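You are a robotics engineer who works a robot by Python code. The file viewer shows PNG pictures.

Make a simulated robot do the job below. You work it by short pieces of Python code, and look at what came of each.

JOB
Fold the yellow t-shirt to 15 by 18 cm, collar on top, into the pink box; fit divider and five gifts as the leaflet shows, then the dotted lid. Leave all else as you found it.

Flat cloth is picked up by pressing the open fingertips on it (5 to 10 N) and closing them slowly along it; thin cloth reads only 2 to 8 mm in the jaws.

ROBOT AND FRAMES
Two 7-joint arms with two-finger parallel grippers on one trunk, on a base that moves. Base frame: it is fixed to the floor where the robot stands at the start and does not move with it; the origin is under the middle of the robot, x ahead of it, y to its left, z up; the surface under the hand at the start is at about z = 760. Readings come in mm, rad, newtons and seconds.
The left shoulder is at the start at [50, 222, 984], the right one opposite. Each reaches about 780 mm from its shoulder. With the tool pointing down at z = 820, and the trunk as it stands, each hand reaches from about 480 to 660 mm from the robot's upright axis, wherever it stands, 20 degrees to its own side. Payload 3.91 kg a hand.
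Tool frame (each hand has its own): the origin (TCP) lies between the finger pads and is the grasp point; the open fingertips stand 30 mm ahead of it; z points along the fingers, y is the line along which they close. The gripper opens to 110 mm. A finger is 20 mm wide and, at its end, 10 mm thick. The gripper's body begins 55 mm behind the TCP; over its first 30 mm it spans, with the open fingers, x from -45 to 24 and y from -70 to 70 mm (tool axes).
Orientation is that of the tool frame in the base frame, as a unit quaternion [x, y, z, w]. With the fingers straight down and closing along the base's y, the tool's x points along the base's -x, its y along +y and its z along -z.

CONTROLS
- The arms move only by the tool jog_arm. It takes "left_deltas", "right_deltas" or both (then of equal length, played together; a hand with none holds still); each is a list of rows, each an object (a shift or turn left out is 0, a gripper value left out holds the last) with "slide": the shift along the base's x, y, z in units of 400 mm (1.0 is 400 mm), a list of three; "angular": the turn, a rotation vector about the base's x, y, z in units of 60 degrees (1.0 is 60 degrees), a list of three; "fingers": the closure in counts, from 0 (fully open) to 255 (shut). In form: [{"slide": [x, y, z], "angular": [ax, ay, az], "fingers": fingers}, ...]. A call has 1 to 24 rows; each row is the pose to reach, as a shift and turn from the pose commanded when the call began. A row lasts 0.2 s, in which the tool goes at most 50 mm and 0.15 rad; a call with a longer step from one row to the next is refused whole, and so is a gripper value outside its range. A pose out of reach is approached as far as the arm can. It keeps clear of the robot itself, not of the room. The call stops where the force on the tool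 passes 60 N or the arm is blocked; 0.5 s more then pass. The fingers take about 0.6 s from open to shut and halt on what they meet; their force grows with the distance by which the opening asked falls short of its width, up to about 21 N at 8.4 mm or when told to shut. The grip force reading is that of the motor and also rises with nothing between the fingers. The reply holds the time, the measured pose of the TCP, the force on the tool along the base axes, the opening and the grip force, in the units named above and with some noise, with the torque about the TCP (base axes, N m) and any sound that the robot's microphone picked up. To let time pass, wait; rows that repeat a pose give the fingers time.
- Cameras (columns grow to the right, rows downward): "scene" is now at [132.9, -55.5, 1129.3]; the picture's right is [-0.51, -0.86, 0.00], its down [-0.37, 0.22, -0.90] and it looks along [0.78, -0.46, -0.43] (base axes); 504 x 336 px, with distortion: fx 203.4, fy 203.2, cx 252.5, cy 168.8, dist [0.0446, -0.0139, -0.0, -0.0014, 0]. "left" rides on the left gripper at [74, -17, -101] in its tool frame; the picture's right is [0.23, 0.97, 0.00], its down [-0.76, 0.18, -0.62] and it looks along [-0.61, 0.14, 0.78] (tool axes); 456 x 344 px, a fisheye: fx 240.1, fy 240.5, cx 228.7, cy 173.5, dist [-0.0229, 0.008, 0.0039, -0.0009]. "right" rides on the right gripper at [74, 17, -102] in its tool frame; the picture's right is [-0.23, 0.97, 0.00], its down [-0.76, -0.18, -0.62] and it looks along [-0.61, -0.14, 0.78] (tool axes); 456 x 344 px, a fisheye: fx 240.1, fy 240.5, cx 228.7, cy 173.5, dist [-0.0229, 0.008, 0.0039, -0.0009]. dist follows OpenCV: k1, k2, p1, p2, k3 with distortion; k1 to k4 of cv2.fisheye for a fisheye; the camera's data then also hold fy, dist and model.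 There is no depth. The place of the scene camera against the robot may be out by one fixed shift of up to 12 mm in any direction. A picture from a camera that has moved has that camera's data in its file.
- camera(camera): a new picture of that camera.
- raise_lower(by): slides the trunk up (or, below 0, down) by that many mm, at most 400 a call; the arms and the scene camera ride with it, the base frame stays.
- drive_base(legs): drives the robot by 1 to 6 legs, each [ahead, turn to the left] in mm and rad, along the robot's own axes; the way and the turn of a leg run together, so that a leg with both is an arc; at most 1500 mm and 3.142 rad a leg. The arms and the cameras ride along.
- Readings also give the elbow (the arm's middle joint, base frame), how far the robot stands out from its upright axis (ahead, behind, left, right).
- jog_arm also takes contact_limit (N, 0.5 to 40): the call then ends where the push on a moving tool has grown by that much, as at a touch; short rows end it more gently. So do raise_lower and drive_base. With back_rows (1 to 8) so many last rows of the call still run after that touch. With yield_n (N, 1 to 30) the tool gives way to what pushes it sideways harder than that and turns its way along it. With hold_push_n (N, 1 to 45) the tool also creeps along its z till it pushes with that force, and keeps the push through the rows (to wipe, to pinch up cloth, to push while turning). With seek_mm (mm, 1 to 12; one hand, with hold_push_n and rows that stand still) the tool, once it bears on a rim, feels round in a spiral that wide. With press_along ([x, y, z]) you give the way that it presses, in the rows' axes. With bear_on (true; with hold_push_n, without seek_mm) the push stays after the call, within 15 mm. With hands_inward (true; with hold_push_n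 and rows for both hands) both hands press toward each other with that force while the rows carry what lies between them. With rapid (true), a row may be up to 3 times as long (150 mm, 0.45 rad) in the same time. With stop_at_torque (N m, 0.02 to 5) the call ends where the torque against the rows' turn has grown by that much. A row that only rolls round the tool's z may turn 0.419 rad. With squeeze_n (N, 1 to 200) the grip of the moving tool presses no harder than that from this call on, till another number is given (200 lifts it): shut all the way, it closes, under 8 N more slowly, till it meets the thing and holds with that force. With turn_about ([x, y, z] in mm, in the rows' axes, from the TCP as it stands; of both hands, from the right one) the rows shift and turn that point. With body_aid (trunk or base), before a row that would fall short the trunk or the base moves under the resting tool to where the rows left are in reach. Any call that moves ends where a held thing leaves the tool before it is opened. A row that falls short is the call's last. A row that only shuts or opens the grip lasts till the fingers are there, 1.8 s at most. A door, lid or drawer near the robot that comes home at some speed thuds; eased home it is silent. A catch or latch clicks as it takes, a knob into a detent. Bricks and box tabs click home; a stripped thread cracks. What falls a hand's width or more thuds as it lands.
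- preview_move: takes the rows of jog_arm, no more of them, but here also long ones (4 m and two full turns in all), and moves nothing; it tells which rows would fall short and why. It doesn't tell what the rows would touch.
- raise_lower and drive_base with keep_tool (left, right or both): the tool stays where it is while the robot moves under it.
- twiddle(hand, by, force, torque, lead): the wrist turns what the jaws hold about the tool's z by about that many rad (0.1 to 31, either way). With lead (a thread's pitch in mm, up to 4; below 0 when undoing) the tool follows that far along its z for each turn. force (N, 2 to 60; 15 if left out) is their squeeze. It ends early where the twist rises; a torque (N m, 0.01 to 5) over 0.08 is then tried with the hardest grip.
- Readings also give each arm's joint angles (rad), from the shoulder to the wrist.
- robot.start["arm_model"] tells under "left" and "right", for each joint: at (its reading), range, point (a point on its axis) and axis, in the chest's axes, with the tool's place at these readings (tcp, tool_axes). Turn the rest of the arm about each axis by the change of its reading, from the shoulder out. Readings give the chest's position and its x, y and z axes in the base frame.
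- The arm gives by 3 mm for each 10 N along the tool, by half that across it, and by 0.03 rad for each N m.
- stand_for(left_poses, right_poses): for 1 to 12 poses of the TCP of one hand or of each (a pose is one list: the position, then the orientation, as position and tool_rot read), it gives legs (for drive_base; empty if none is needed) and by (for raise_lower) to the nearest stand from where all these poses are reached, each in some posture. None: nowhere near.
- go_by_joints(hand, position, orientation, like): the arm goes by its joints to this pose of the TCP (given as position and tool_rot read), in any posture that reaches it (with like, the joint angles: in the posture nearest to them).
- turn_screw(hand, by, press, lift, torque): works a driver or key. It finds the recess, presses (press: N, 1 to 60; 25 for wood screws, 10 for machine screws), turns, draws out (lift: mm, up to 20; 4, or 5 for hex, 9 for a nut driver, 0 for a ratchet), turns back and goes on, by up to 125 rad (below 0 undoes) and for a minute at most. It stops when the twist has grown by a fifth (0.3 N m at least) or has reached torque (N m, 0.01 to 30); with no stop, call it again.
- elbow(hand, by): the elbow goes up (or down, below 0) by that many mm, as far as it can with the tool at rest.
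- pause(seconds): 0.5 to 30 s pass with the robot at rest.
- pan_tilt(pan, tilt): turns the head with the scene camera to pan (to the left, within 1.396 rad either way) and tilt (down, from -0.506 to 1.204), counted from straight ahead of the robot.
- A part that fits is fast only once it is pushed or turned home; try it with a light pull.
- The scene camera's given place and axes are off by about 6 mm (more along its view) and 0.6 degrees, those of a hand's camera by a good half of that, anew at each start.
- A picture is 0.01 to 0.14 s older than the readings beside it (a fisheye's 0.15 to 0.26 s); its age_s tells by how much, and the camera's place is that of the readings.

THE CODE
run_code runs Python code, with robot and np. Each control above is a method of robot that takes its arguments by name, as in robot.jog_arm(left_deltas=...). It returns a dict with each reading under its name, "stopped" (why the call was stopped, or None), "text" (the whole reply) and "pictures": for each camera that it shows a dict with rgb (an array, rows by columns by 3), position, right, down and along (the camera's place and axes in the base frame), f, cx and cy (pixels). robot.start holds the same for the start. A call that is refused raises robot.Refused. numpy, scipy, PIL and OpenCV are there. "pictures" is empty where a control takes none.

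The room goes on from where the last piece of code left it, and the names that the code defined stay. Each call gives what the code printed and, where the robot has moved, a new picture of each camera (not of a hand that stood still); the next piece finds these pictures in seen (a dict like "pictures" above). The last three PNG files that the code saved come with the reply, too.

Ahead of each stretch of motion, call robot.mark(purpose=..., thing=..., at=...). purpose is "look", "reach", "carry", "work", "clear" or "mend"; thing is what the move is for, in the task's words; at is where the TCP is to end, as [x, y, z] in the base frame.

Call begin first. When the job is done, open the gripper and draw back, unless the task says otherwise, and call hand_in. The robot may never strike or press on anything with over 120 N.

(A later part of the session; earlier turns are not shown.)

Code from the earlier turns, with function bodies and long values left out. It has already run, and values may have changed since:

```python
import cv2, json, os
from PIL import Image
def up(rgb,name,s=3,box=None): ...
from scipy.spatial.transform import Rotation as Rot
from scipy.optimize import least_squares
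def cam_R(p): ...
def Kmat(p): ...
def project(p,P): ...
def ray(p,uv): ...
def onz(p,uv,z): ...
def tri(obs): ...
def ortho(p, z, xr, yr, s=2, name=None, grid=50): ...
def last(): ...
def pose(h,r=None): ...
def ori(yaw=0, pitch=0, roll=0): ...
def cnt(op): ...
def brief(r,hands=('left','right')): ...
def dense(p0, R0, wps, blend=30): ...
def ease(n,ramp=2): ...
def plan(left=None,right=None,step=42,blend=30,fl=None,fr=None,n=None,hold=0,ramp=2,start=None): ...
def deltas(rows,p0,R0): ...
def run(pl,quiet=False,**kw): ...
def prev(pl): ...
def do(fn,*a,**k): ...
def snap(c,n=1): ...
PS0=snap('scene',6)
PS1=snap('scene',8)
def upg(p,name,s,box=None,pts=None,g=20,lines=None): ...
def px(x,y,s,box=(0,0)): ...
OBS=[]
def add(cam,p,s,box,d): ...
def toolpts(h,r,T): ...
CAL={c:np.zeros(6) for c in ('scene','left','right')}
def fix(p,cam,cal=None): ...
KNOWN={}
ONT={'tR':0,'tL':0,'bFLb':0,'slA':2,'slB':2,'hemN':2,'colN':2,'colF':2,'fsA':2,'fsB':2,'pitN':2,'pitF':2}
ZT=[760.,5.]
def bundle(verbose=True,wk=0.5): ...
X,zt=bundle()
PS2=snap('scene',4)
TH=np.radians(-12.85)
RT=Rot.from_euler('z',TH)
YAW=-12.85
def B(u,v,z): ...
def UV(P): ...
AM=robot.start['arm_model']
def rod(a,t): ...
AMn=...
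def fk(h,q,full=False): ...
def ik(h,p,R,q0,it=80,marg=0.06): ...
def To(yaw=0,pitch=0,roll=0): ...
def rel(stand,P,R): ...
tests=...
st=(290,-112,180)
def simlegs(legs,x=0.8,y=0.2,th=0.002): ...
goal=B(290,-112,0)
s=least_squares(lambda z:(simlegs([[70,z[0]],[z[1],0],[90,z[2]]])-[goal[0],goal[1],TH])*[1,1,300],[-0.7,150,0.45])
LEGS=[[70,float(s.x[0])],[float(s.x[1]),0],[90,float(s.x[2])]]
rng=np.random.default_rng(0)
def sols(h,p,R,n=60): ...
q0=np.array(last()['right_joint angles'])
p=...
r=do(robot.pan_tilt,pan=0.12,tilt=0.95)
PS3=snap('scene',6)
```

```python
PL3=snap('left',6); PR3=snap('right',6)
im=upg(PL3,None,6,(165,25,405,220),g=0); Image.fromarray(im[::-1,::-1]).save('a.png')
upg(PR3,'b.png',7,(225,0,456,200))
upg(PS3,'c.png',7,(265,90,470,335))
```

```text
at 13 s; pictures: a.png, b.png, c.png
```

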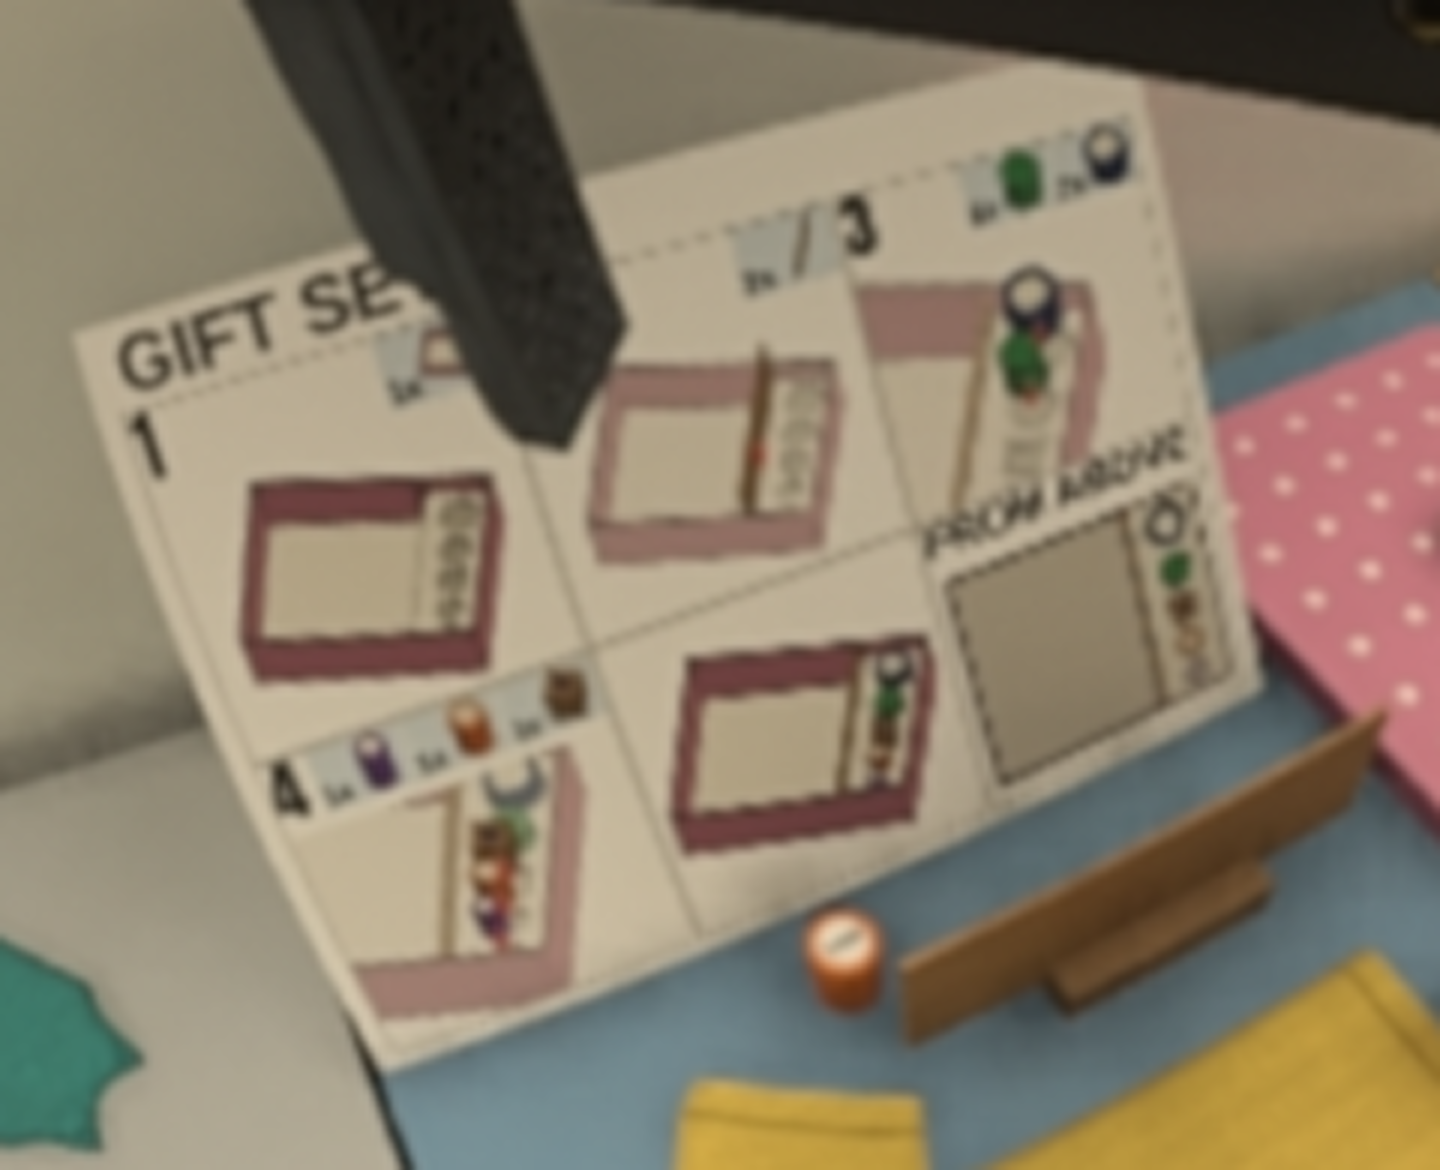

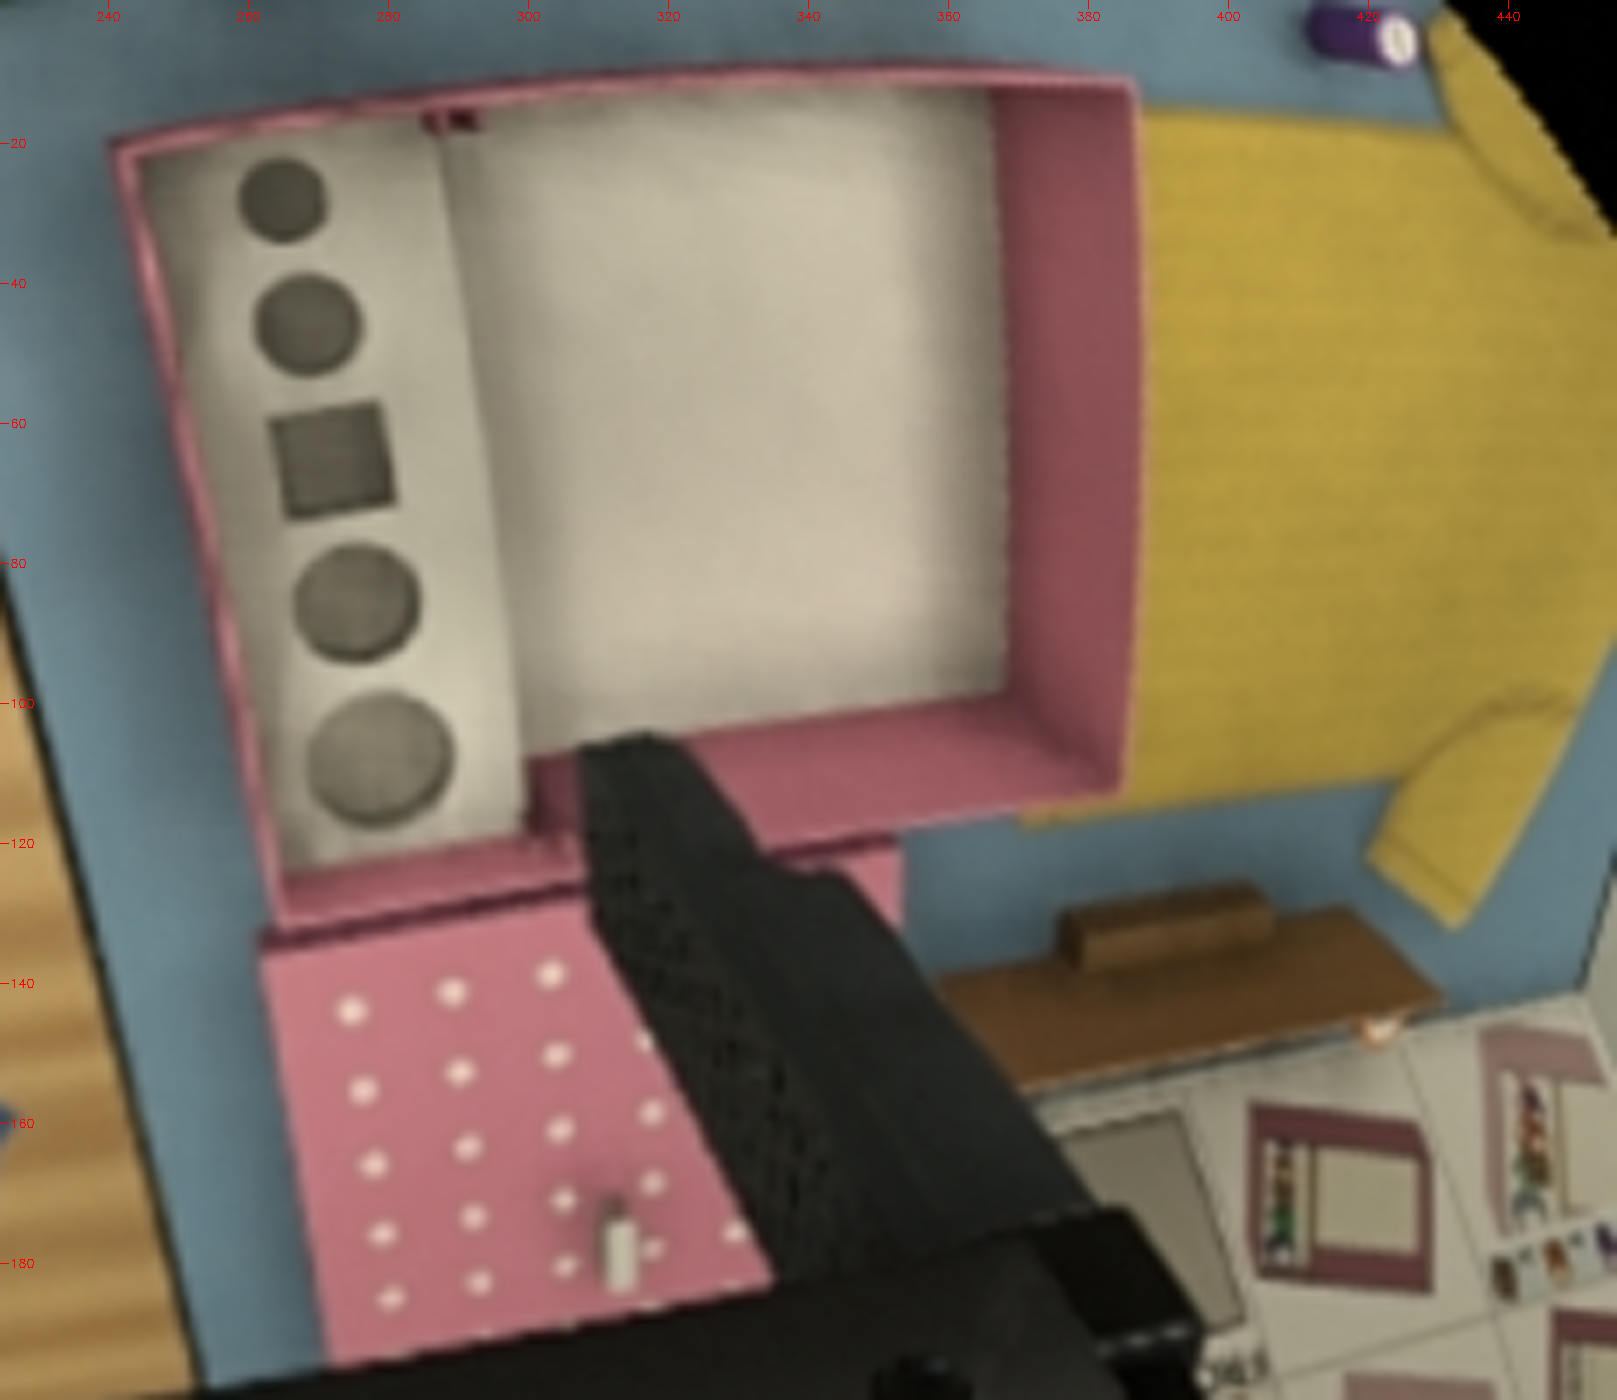

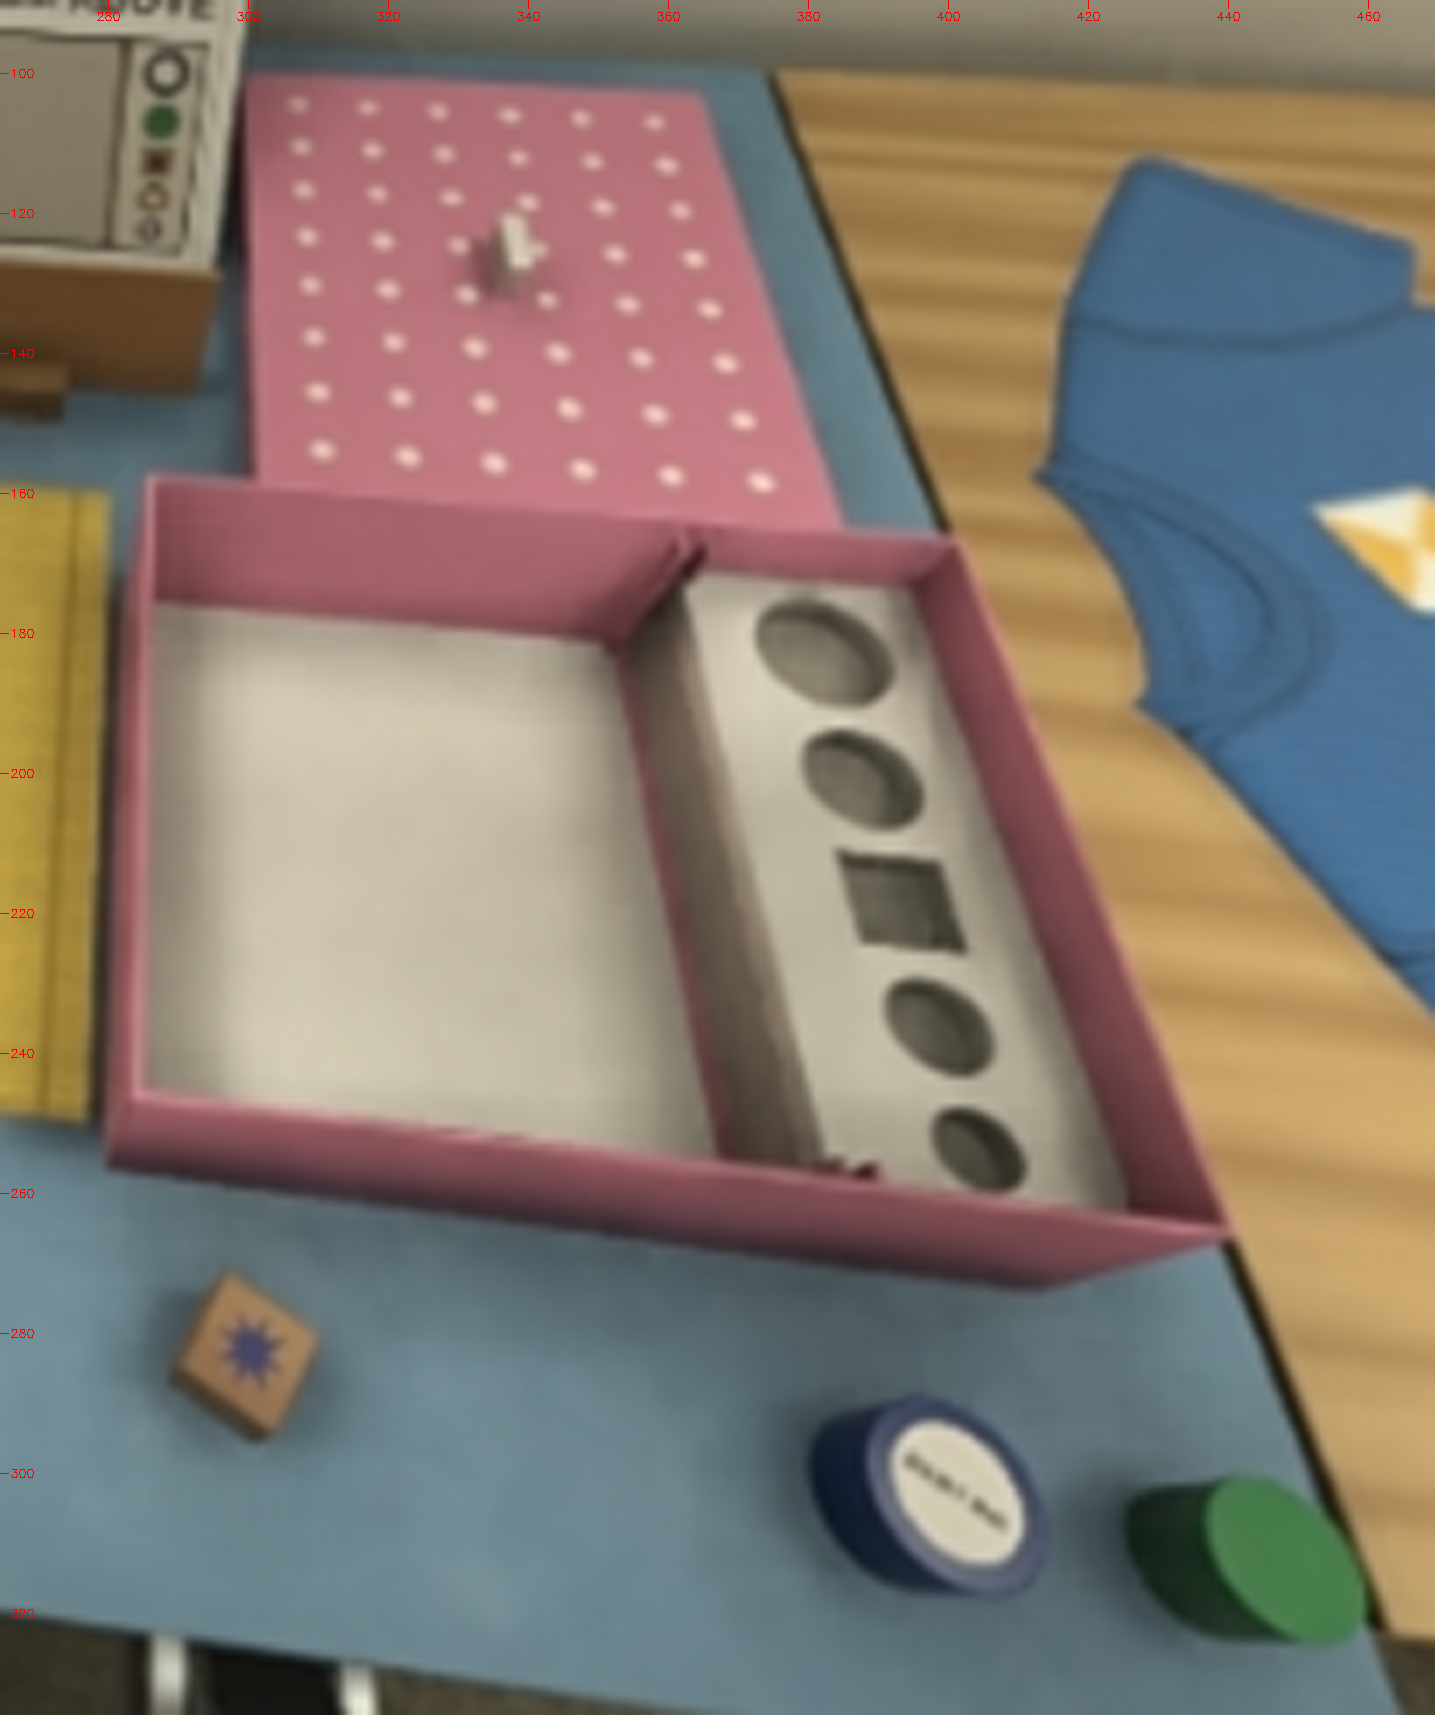

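```python
add('scene',PS3,7,(265,90),dict(star=(252,1352),blue=(957,1492),green=(1286,1561),bFLb=(105,1167),bFLt=(133,1098),bFRt=(1235,1234),bFRb=(1046,1290),bBRt=(960,537),bBLt=(147,474),
   h1=(825,654),h2=(863,780),h3=(901,901),h4=(939,1027),h5=(978,1150),knob=(516,240),lidBR=(703,93),hemN=(86,1122),hemF=(109,492),divR=(220,270),
   brA=(230,1272),brB=(322,1334),brC=(273,1432),brD=(178,1366)))
add('scene',PS3,3,(0,0),dict(tL=(274,893),slB=(462,832),slA=(581,773),colN=(439,608),colF=(480,520),fsB=(615,406),fsA=(669,439),pitF=(648,466),pitN=(577,724),purple=(636,764),lfTL=(495,59),lfTR=(928,73),divL=(672,373)))
add('right',PR3,7,(225,0),dict(h1=(381,759),h2=(357,603),h3=(333,461),h4=(308,325),h5=(283,200),bFRt=(112,145),bFLt=(1136,78),bBLt=(1128,795),bBRt=(280,930),knob=(621,1253),purple=(1398,40),fsB=(1458,930),fsA=(1367,858),hemF=(1020,828),divL=(1445,999),lidFR=(260,957),lidFL=(903,849)))
def flip(d): return {k:(1439-x,1169-y) for k,(x,y) in d.items()}
add('left',PL3,6,(165,25),flip(dict(divL=(901,966),divR=(1388,712),fsB=(694,1081),fsA=(921,1099),hemF=(1373,951),lfTL=(72,333),orange=(843,942))))
ONT.update(hemF=2,bFRb=0)
def fix(p,cam,cal=None):
    c=(cal or CAL)[cam]; q=dict(p); R=cam_R(p); U,_,V=np.linalg.svd(R); R=U@V
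    q['position']=np.asarray(p['position'],float)+R@c[:3]
    if cam=='scene':
        hd=p.get('hd',TH); q['position']=q['position']+Rot.from_euler('z',hd).apply((cal or CAL)['shift'][:3])
    R2=R@Rot.from_rotvec(np.radians(c[3:])).as_matrix()
    q['right'],q['down'],q['along']=R2.T
    return q
for p in (PS0,PS1,PS2): p['hd']=0.
CAL['shift']=np.zeros(6)
def bundle(verbose=True,wk=0.15):
    names=sorted({o[2] for o in OBS if o[2] not in KNOWN})
    names=[n for n in names if sum(o[2]==n for o in OBS)>1]
    X0=np.array([tri([(fix(o[1],o[0]),o[3]) for o in OBS if o[2]==n])[0] for n in names])
    cams=('scene','left','right','shift')
    G={}
    for cam,p,n,uv in OBS:
        if n in names or n in KNOWN: G.setdefault(id(p),(cam,p,[],[])); G[id(p)][2].append(n); G[id(p)][3].append(uv)
    def res(x,full=False):
        cal={c:x[6*i:6*i+6] for i,c in enumerate(cams)}; zt=x[24]; X=dict(zip(names,x[25:].reshape(-1,3))); X.update(KNOWN)
        out=[];det=[]
        for cam,p,ns,uvs in G.values():
            e=project(fix(p,cam,cal),np.array([X[n] for n in ns]))-np.array(uvs)
            if full: det+=[(cam,n,a.round(1).tolist()) for n,a in zip(ns,e)]
            w=np.array([(wk if n[:2] in('lf','rf') and n in KNOWN else (2.5 if n.startswith('dot') else 1)) for n in ns])
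            out+=list((e/0.5*w[:,None]).ravel())
        out+=list(cal['scene']/[4,4,7,.6,.6,.6])+list(cal['left']/[2,2,3,.35,.35,.35])+list(cal['right']/[2,2,3,.35,.35,.35])+list(cal['shift']/6)
        out+=[(X[n][2]-zt-d)/1.0 for n,d in ONT.items() if n in X]+[(zt-ZT[0])/ZT[1]]
        return (cal,zt,X,det) if full else np.array(out)
    s=least_squares(res,np.r_[np.concatenate([CAL[c] for c in cams]),ZT[0],X0.ravel()],loss='soft_l1',f_scale=1.5)
    cal,zt,X,det=res(s.x,True); CAL.update(cal)
    if verbose:
        print({c:np.round(v,2).tolist() for c,v in cal.items()},'table',zt,'cost',s.cost,len(s.fun))
        for n in names:
            if not n.startswith('dot'): print(n,UV(X[n]).round(1),end='; ')
        print('\nlarge:',[d for d in det if np.hypot(*d[2])>1.0])
    return X,zt
X,zt=bundle(False)
def centroid(p,uv,r=2.6,ch=1):
    g=np.asarray(p['rgb'],float)[...,ch]; c=np.array(uv,float)
    for it in range(6):
        x0,y0=np.round(c).astype(int); k=int(r)+2
        if x0<k or y0<k or x0+k>=g.shape[1] or y0+k>=g.shape[0]: return None,0
        yy,xx=np.mgrid[y0-k:y0+k+1,x0-k:x0+k+1]; w=g[yy,xx]; d=np.hypot(xx-c[0],yy-c[1])
        ring=w[(d>r)&(d<r+1.2)]; bg=np.median(ring); ww=np.clip(w-bg-4,0,None)*(d<=r)
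        if ww.sum()<1: return None,0
        c=np.array([(ww*xx).sum(),(ww*yy).sum()])/ww.sum()
    return c,(ww.max()/(ring.std()+2))
cs=np.array([px(x,y,7,(265,90)) for x,y in [(322,450),(762,482),(299,104),(655,122)]])
H=cv2.getPerspectiveTransform(np.float32([[0,0],[5,0],[0,7],[5,7]]),np.float32(cs))
nd=0
for i in range(6):
    for j in range(8):
        uv=cv2.perspectiveTransform(np.float32([[[i,j]]]),H)[0,0]; c,qy=centroid(PS3,uv)
        if c is None or qy<5 or np.hypot(*(c-uv))>1.5: continue
        Pd=onz(fix(PS3,'scene'),c,780)[0]; n='dot%d%d'%(i,j); OBS.append(('scene',PS3,n,c))
        for cam,p in (('right',PR3),('left',PL3)):
            uv=project(fix(p,cam),Pd)[0]; c2,qy=centroid(p,uv,3.0)
            if c2 is not None and qy>6 and np.hypot(*(c2-uv))<3 and p['rgb'][int(c2[1]+.5),int(c2[0]+.5),0]>150: OBS.append((cam,p,n,c2)); nd+=1
print(nd)
X,zt=bundle()
D=np.array([UV(X[n]) for n in X if n.startswith('dot')]); print(D[:,2].mean(),D[:,2].std())
```

```text
46
{'scene': [-2.56, -3.15, 9.63, 0.14, -0.37, 0.58], 'left': [0.2, -0.72, -4.8, -0.13, 0.08, -0.08], 'right': [1.21, 0.17, -4.54, -0.36, 0.11, -0.02], 'shift': [6.29, 3.4, 2.26, -0.0, 0.0, -0.0]} table 757.1487821360089 cost 49.54418452695368 426
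bBLt [ 765.4 -143.8  841.5]; bBRt [ 764.7 -428.4  841. ]; bFLb [ 540.4 -143.8  756.7]; bFLt [ 539.3 -143.2  841. ]; bFRt [ 537.9 -428.4  839. ]; blue [ 477.1 -368.   789.4]; colF [734.9 218.2 759.1]; colN [639.2 218.5 758.9]; divL [880.9  45.1 834.9]; divR [ 878.8 -171.6  838.7]; fsA [858.6  52.1 760.6]; fsB [904.4 124.6 759.6]; green [ 471.3 -446.2  790. ]; h1 [ 729.4 -388.4  812.9]; h2 [ 679.5 -388.1  812.5]; h3 [ 636.4 -387.9  812.7]; h4 [ 596.7 -387.6  812.2]; h5 [ 561.1 -387.5  812.4]; hemF [ 819.8 -136.7  759.5]; hemN [ 553.2 -136.8  760. ]; knob [ 957.7 -316.2  796.6]; lfTL [1112.4  240.7 1016.9]; pitF [821.3  67.8 758.9]; pitN [551.8  67.8 758.8]; purple [520.1   5.1 794.7]; slA [517.7  52.9 759.5]; slB [470.2 126.7 759.5]; star [ 488.4 -182.7  791.6]; tL [423.6 241.4 755.2]; tR [ 421.8 -486.1  755.9]; 
large: [('right', 'rf1', [0.7, 3.7]), ('right', 'rf3', [0.0, 3.8]), ('left', 'lf0', [-0.6, -1.3]), ('left', 'lf2', [0.8, -1.7]), ('left', 'tR', [-1.0, 2.1]), ('left', 'bFLb', [-0.4, -1.3])]
778.74478009719 0.3811141827110416
at 13 s; pictures: none, as the robot has not moved
```

```python
def orthoT(p,z,ur,vr,s=2,name=None,grid=50,pts=None,lines=None,al=0.3):
    us=ur[1]-np.arange(int((ur[1]-ur[0])*s))/s; vs=vr[1]-np.arange(int((vr[1]-vr[0])*s))/s
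    U,V=np.meshgrid(us,vs,indexing='ij')
    uv=project(p,RT.apply(np.c_[U.ravel(),V.ravel(),np.full(U.size,z)])).reshape(U.shape+(2,)).astype(np.float32)
    im=cv2.remap(np.asarray(p['rgb']),uv[...,0],uv[...,1],cv2.INTER_CUBIC)
    f=lambda u,v:(int(round((vr[1]-v)*s)),int(round((ur[1]-u)*s)))
    if grid:
        ov=im.copy()
        US=range(int(np.ceil(ur[0]/grid))*grid,int(ur[1])+1,grid); VS=range(int(np.ceil(vr[0]/grid))*grid,int(vr[1])+1,grid)
        for u in US: cv2.line(ov,f(u,vr[1]),f(u,vr[0]),(255,255,255),1)
        for v in VS: cv2.line(ov,f(ur[1],v),f(ur[0],v),(255,255,255),1)
        im=cv2.addWeighted(ov,al,im,1-al,0)
        for u in US: cv2.putText(im,str(u),(2,f(u,0)[1]-2),0,0.45,(255,0,0),1)
        for v in VS: cv2.putText(im,str(v),(f(0,v)[0]+2,12),0,0.45,(255,0,0),1)
    for q in (pts if pts is not None else []): cv2.drawMarker(im,f(q[0],q[1]),(255,0,0),cv2.MARKER_CROSS,11,1)
    for L in (lines or []): cv2.polylines(im,[np.array([f(a[0],a[1]) for a in L],np.int32)],False,(0,255,255),1,cv2.LINE_AA)
    if name: Image.fromarray(im).save(name)
    return im
orthoT(fix(PS3,'scene'),zt+2,(420,1000),(-500,280),2,'o.png')
orthoT(fix(PR3,'right'),812.5,(520,790),(-450,-130),4,'o2.png',grid=20)
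```

```text
at 13 s; pictures: o.png, o2.png
```

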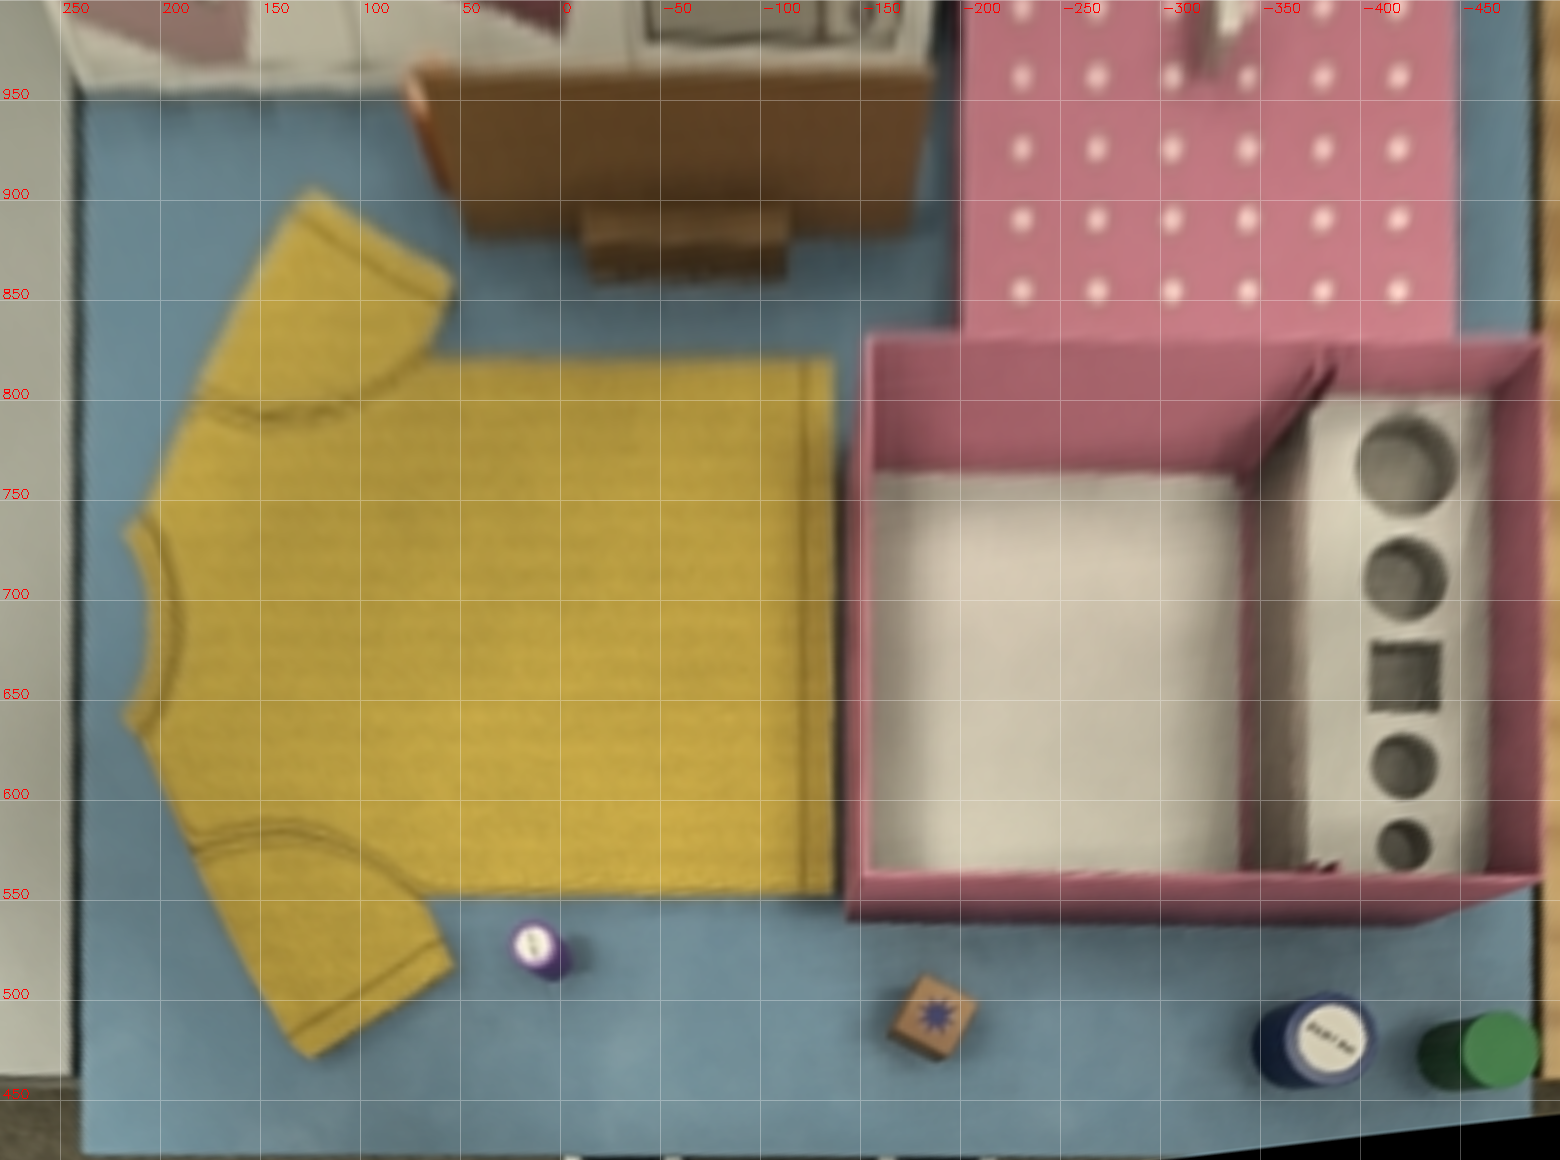

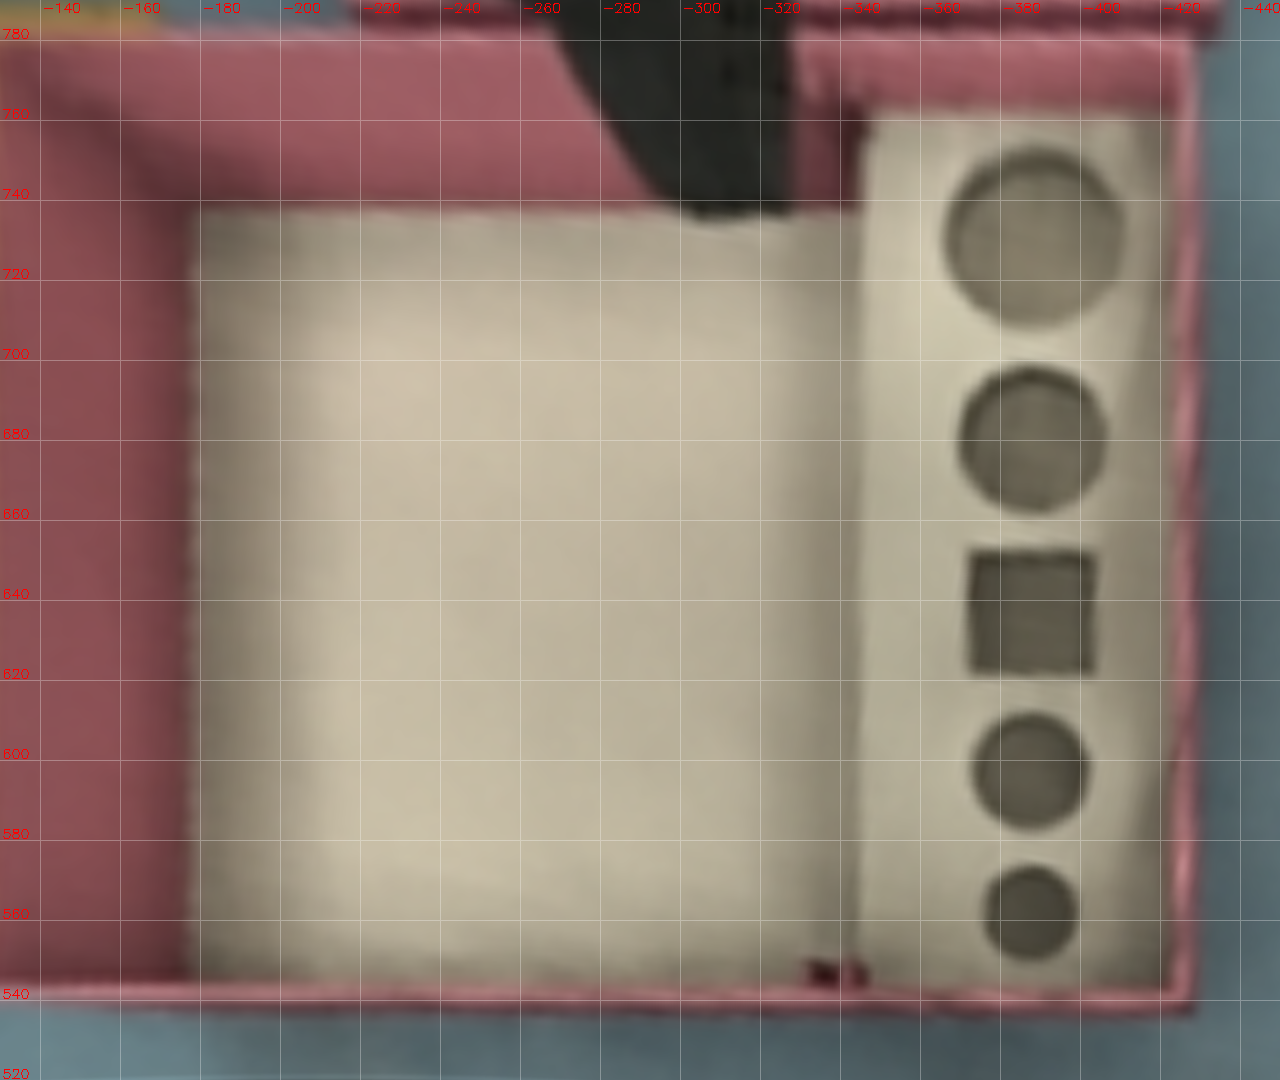

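```python
def chest(r=None):
    r=r or last(); return np.array(r['chest position']),np.array(r['chest axes']).T
def ikw(h,P,R,q0=None,it=200):
    c,_=chest(); Rc=Rot.from_euler('z',last()['robot x, y, heading'][2])
    return ik(h,Rc.inv().apply(np.asarray(P)-c),(Rc.inv()*R).as_matrix(),last()[h+'_joint angles'] if q0 is None else q0,it)
def fkw(h,q):
    c,_=chest(); Rc=Rot.from_euler('z',last()['robot x, y, heading'][2])
    p,Rt,pts,_=fk(h,q,True); return UV(Rc.apply(p)+c),UV(Rc.apply(Rt[:,2])),UV(Rc.apply(pts)+c)
q0=np.array(last()['right_joint angles'])
for tgt in [(600,-170,1030),(620,-250,1050)]:
    q1,e=ikw('right',B(*tgt),To(90),[1.5,0.5,-1.7,2.0,1.4,-1.5,0.2]); print(tgt,q1,e)
    for s in np.linspace(0,1,7):
        p,z,pts=fkw('right',q0+(q1-q0)*s); print('  ',p.round(),z.round(2),pts[3].round(),pts[5].round())
```

```text
(600, -170, 1030) [ 1.69  0.48 -1.49  2.13  1.73 -1.63  0.09] 0.006473678276277775
   [ 593. -464. 1164.] [-0.  0. -1.] [ 348. -605. 1295.] [ 593. -465. 1354.]
   [ 628. -366. 1195.] [ 0.21  0.79 -0.58] [ 337. -630. 1221.] [ 588. -516. 1305.]
   [ 684. -342. 1285.] [0.4  0.9  0.17] [ 366. -634. 1152.] [ 608. -512. 1252.]
   [ 763. -336. 1299.] [0.65 0.63 0.41] [ 426. -615. 1108.] [ 639. -456. 1221.]
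   [ 803. -242. 1220.] [0.77 0.64 0.01] [ 500. -577. 1102.] [ 657. -364. 1217.]
   [ 725. -139. 1104.] [ 0.43  0.63 -0.64] [ 566. -523. 1136.] [ 642. -259. 1225.]
   [ 600. -170. 1030.] [ 0.  0. -1.] [ 606. -458. 1199.] [ 600. -170. 1220.]
(620, -250, 1050) [ 1.75  0.77 -1.49  2.18  1.8  -1.67 -0.15] 0.035799810159591994
   [ 593. -464. 1164.] [-0.  0. -1.] [ 348. -605. 1295.] [ 593. -465. 1354.]
   [ 626. -366. 1199.] [ 0.22  0.76 -0.61] [ 332. -627. 1235.] [ 584. -511. 1314.]
   [ 678. -346. 1294.] [0.44 0.89 0.12] [ 350. -635. 1176.] [ 595. -515. 1271.]
   [ 754. -364. 1312.] [0.71 0.6  0.37] [ 396. -628. 1137.] [ 619. -478. 1242.]
   [ 801. -310. 1229.] [ 0.85  0.52 -0.03] [ 458. -607. 1128.] [ 639. -409. 1234.]
   [ 744. -230. 1112.] [ 0.55  0.51 -0.67] [ 517. -573. 1153.] [ 640. -326. 1239.]
   [ 620. -250. 1050.] [ 0.  0. -1.] [ 559. -530. 1208.] [ 620. -250. 1240.]
at 13 s; pictures: none, as the robot has not moved
```

```python
q1,e=ikw('right',B(590,-150,1000),To(90),[1.5,0.5,-1.7,2.0,1.4,-1.5,0.2])
robot.mark(purpose='reach',thing='yellow t-shirt: near hem corner and near sleeve',at=B(567,-116,815).tolist())
r=do(robot.go_by_joints,hand='right',position=B(590,-150,1000).tolist(),orientation=To(90).as_quat().tolist(),like=q1.tolist()); brief(r,('right',))
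PR4=snap('right',4)
pl=plan(left=[(B(505,104,900),To(-90)),(B(497.5,104,815),To(-90))],right=[(B(567,-114,905),To(90)),(B(567,-116,815),To(90))],fl=cnt(45),fr=cnt(35))
pv=prev(pl)
if 'every row' in pv['text']:
    r=run(pl)
    PL5=snap('left',4); PR5=snap('right',4); PS5=snap('scene',4)
    upg(PL5,'l.png',3); upg(PR5,'r.png',3); upg(PS5,'s.png',3)
```

```text
t 18.6 stopped: None
right [542.3, -277.1, 999.9] z [-0.003, -0.002, -1.0] y [-0.974, 0.225, 0.002] F [1.0, 1.3, 0.1] op 110.0 g 0.0 q [1.62, 0.4, -1.511, 2.129, 1.655, -1.616, 0.159] el [503.0, -562.0, 1176.0]
base [252.0, -178.5, -0.229] chest [253.7, -175.6, 1161.3]
14 rows; left hand would fall short: row 9, 10, 11, 12, 13, 14 (row 9: joint 4 at its end (1 is at the shoulder); short by 9.0 mm and 0.017 rad; another posture of the arm reaches the last pose; with body_aid the robot looks for a place from which the rows are in reach)
at 19 s; pictures: scene, right
```

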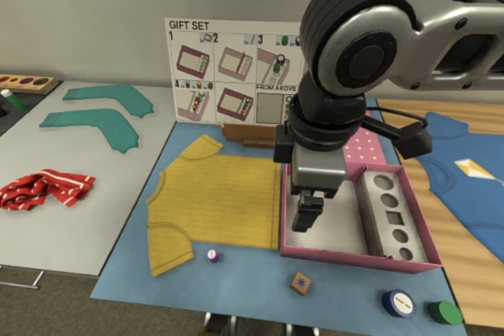

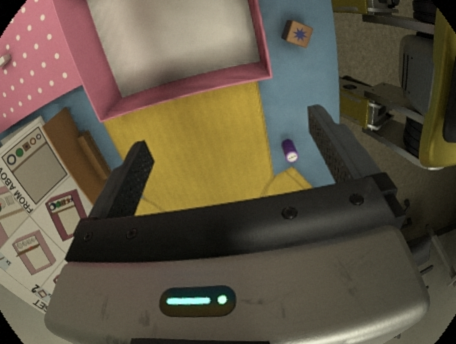

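```python
pl=plan(left=[(B(560,104,880),To(-90)),(B(497.5,104,803),To(-90))],right=[(B(567,-113,905),To(90)),(B(567,-114,803),To(90))],fl=cnt(45),fr=cnt(35))
pv=prev(pl)
if 'every row' in pv['text']:
    r=run(pl)
    PL5=snap('left',4); PR5=snap('right',4); PS5=snap('scene',4)
    upg(PL5,'l.png',3); upg(PR5,'r.png',3); upg(PS5,'s.png',3)
    print(UV(r['left_position']),UV(r['right_position']))
```

```text
14 rows; every row is in reach
t 22.0 stopped: None
left [507.5, -9.7, 802.9] z [0.001, -0.002, -1.0] y [0.976, -0.219, 0.002] F [0.6, -0.8, 0.8] op 44.7 g 0.0 q [0.942, 1.171, -1.784, 2.454, 0.777, -1.299, -0.138] el [517.0, 265.0, 1084.0]
right [527.1, -237.2, 802.9] z [0.003, 0.003, -1.0] y [-0.976, 0.216, -0.003] F [0.5, 0.0, 0.9] op 34.8 g 0.1 q [1.248, 0.236, -1.883, 1.937, 1.124, -1.339, 0.22] el [509.0, -516.0, 1067.0]
  | left joints allow a turn about the tool's z of: [3.142, -3.316]
  | right joints allow a turn about the tool's z of: [3.491, -3.316]
base [251.9, -178.5, -0.229] chest [253.4, -175.6, 1165.7]
[496.95 103.41 802.9 ] [ 566.65 -114.03  802.9 ]
at 22 s; pictures: scene, right, left, l.png, r.png, s.png
```

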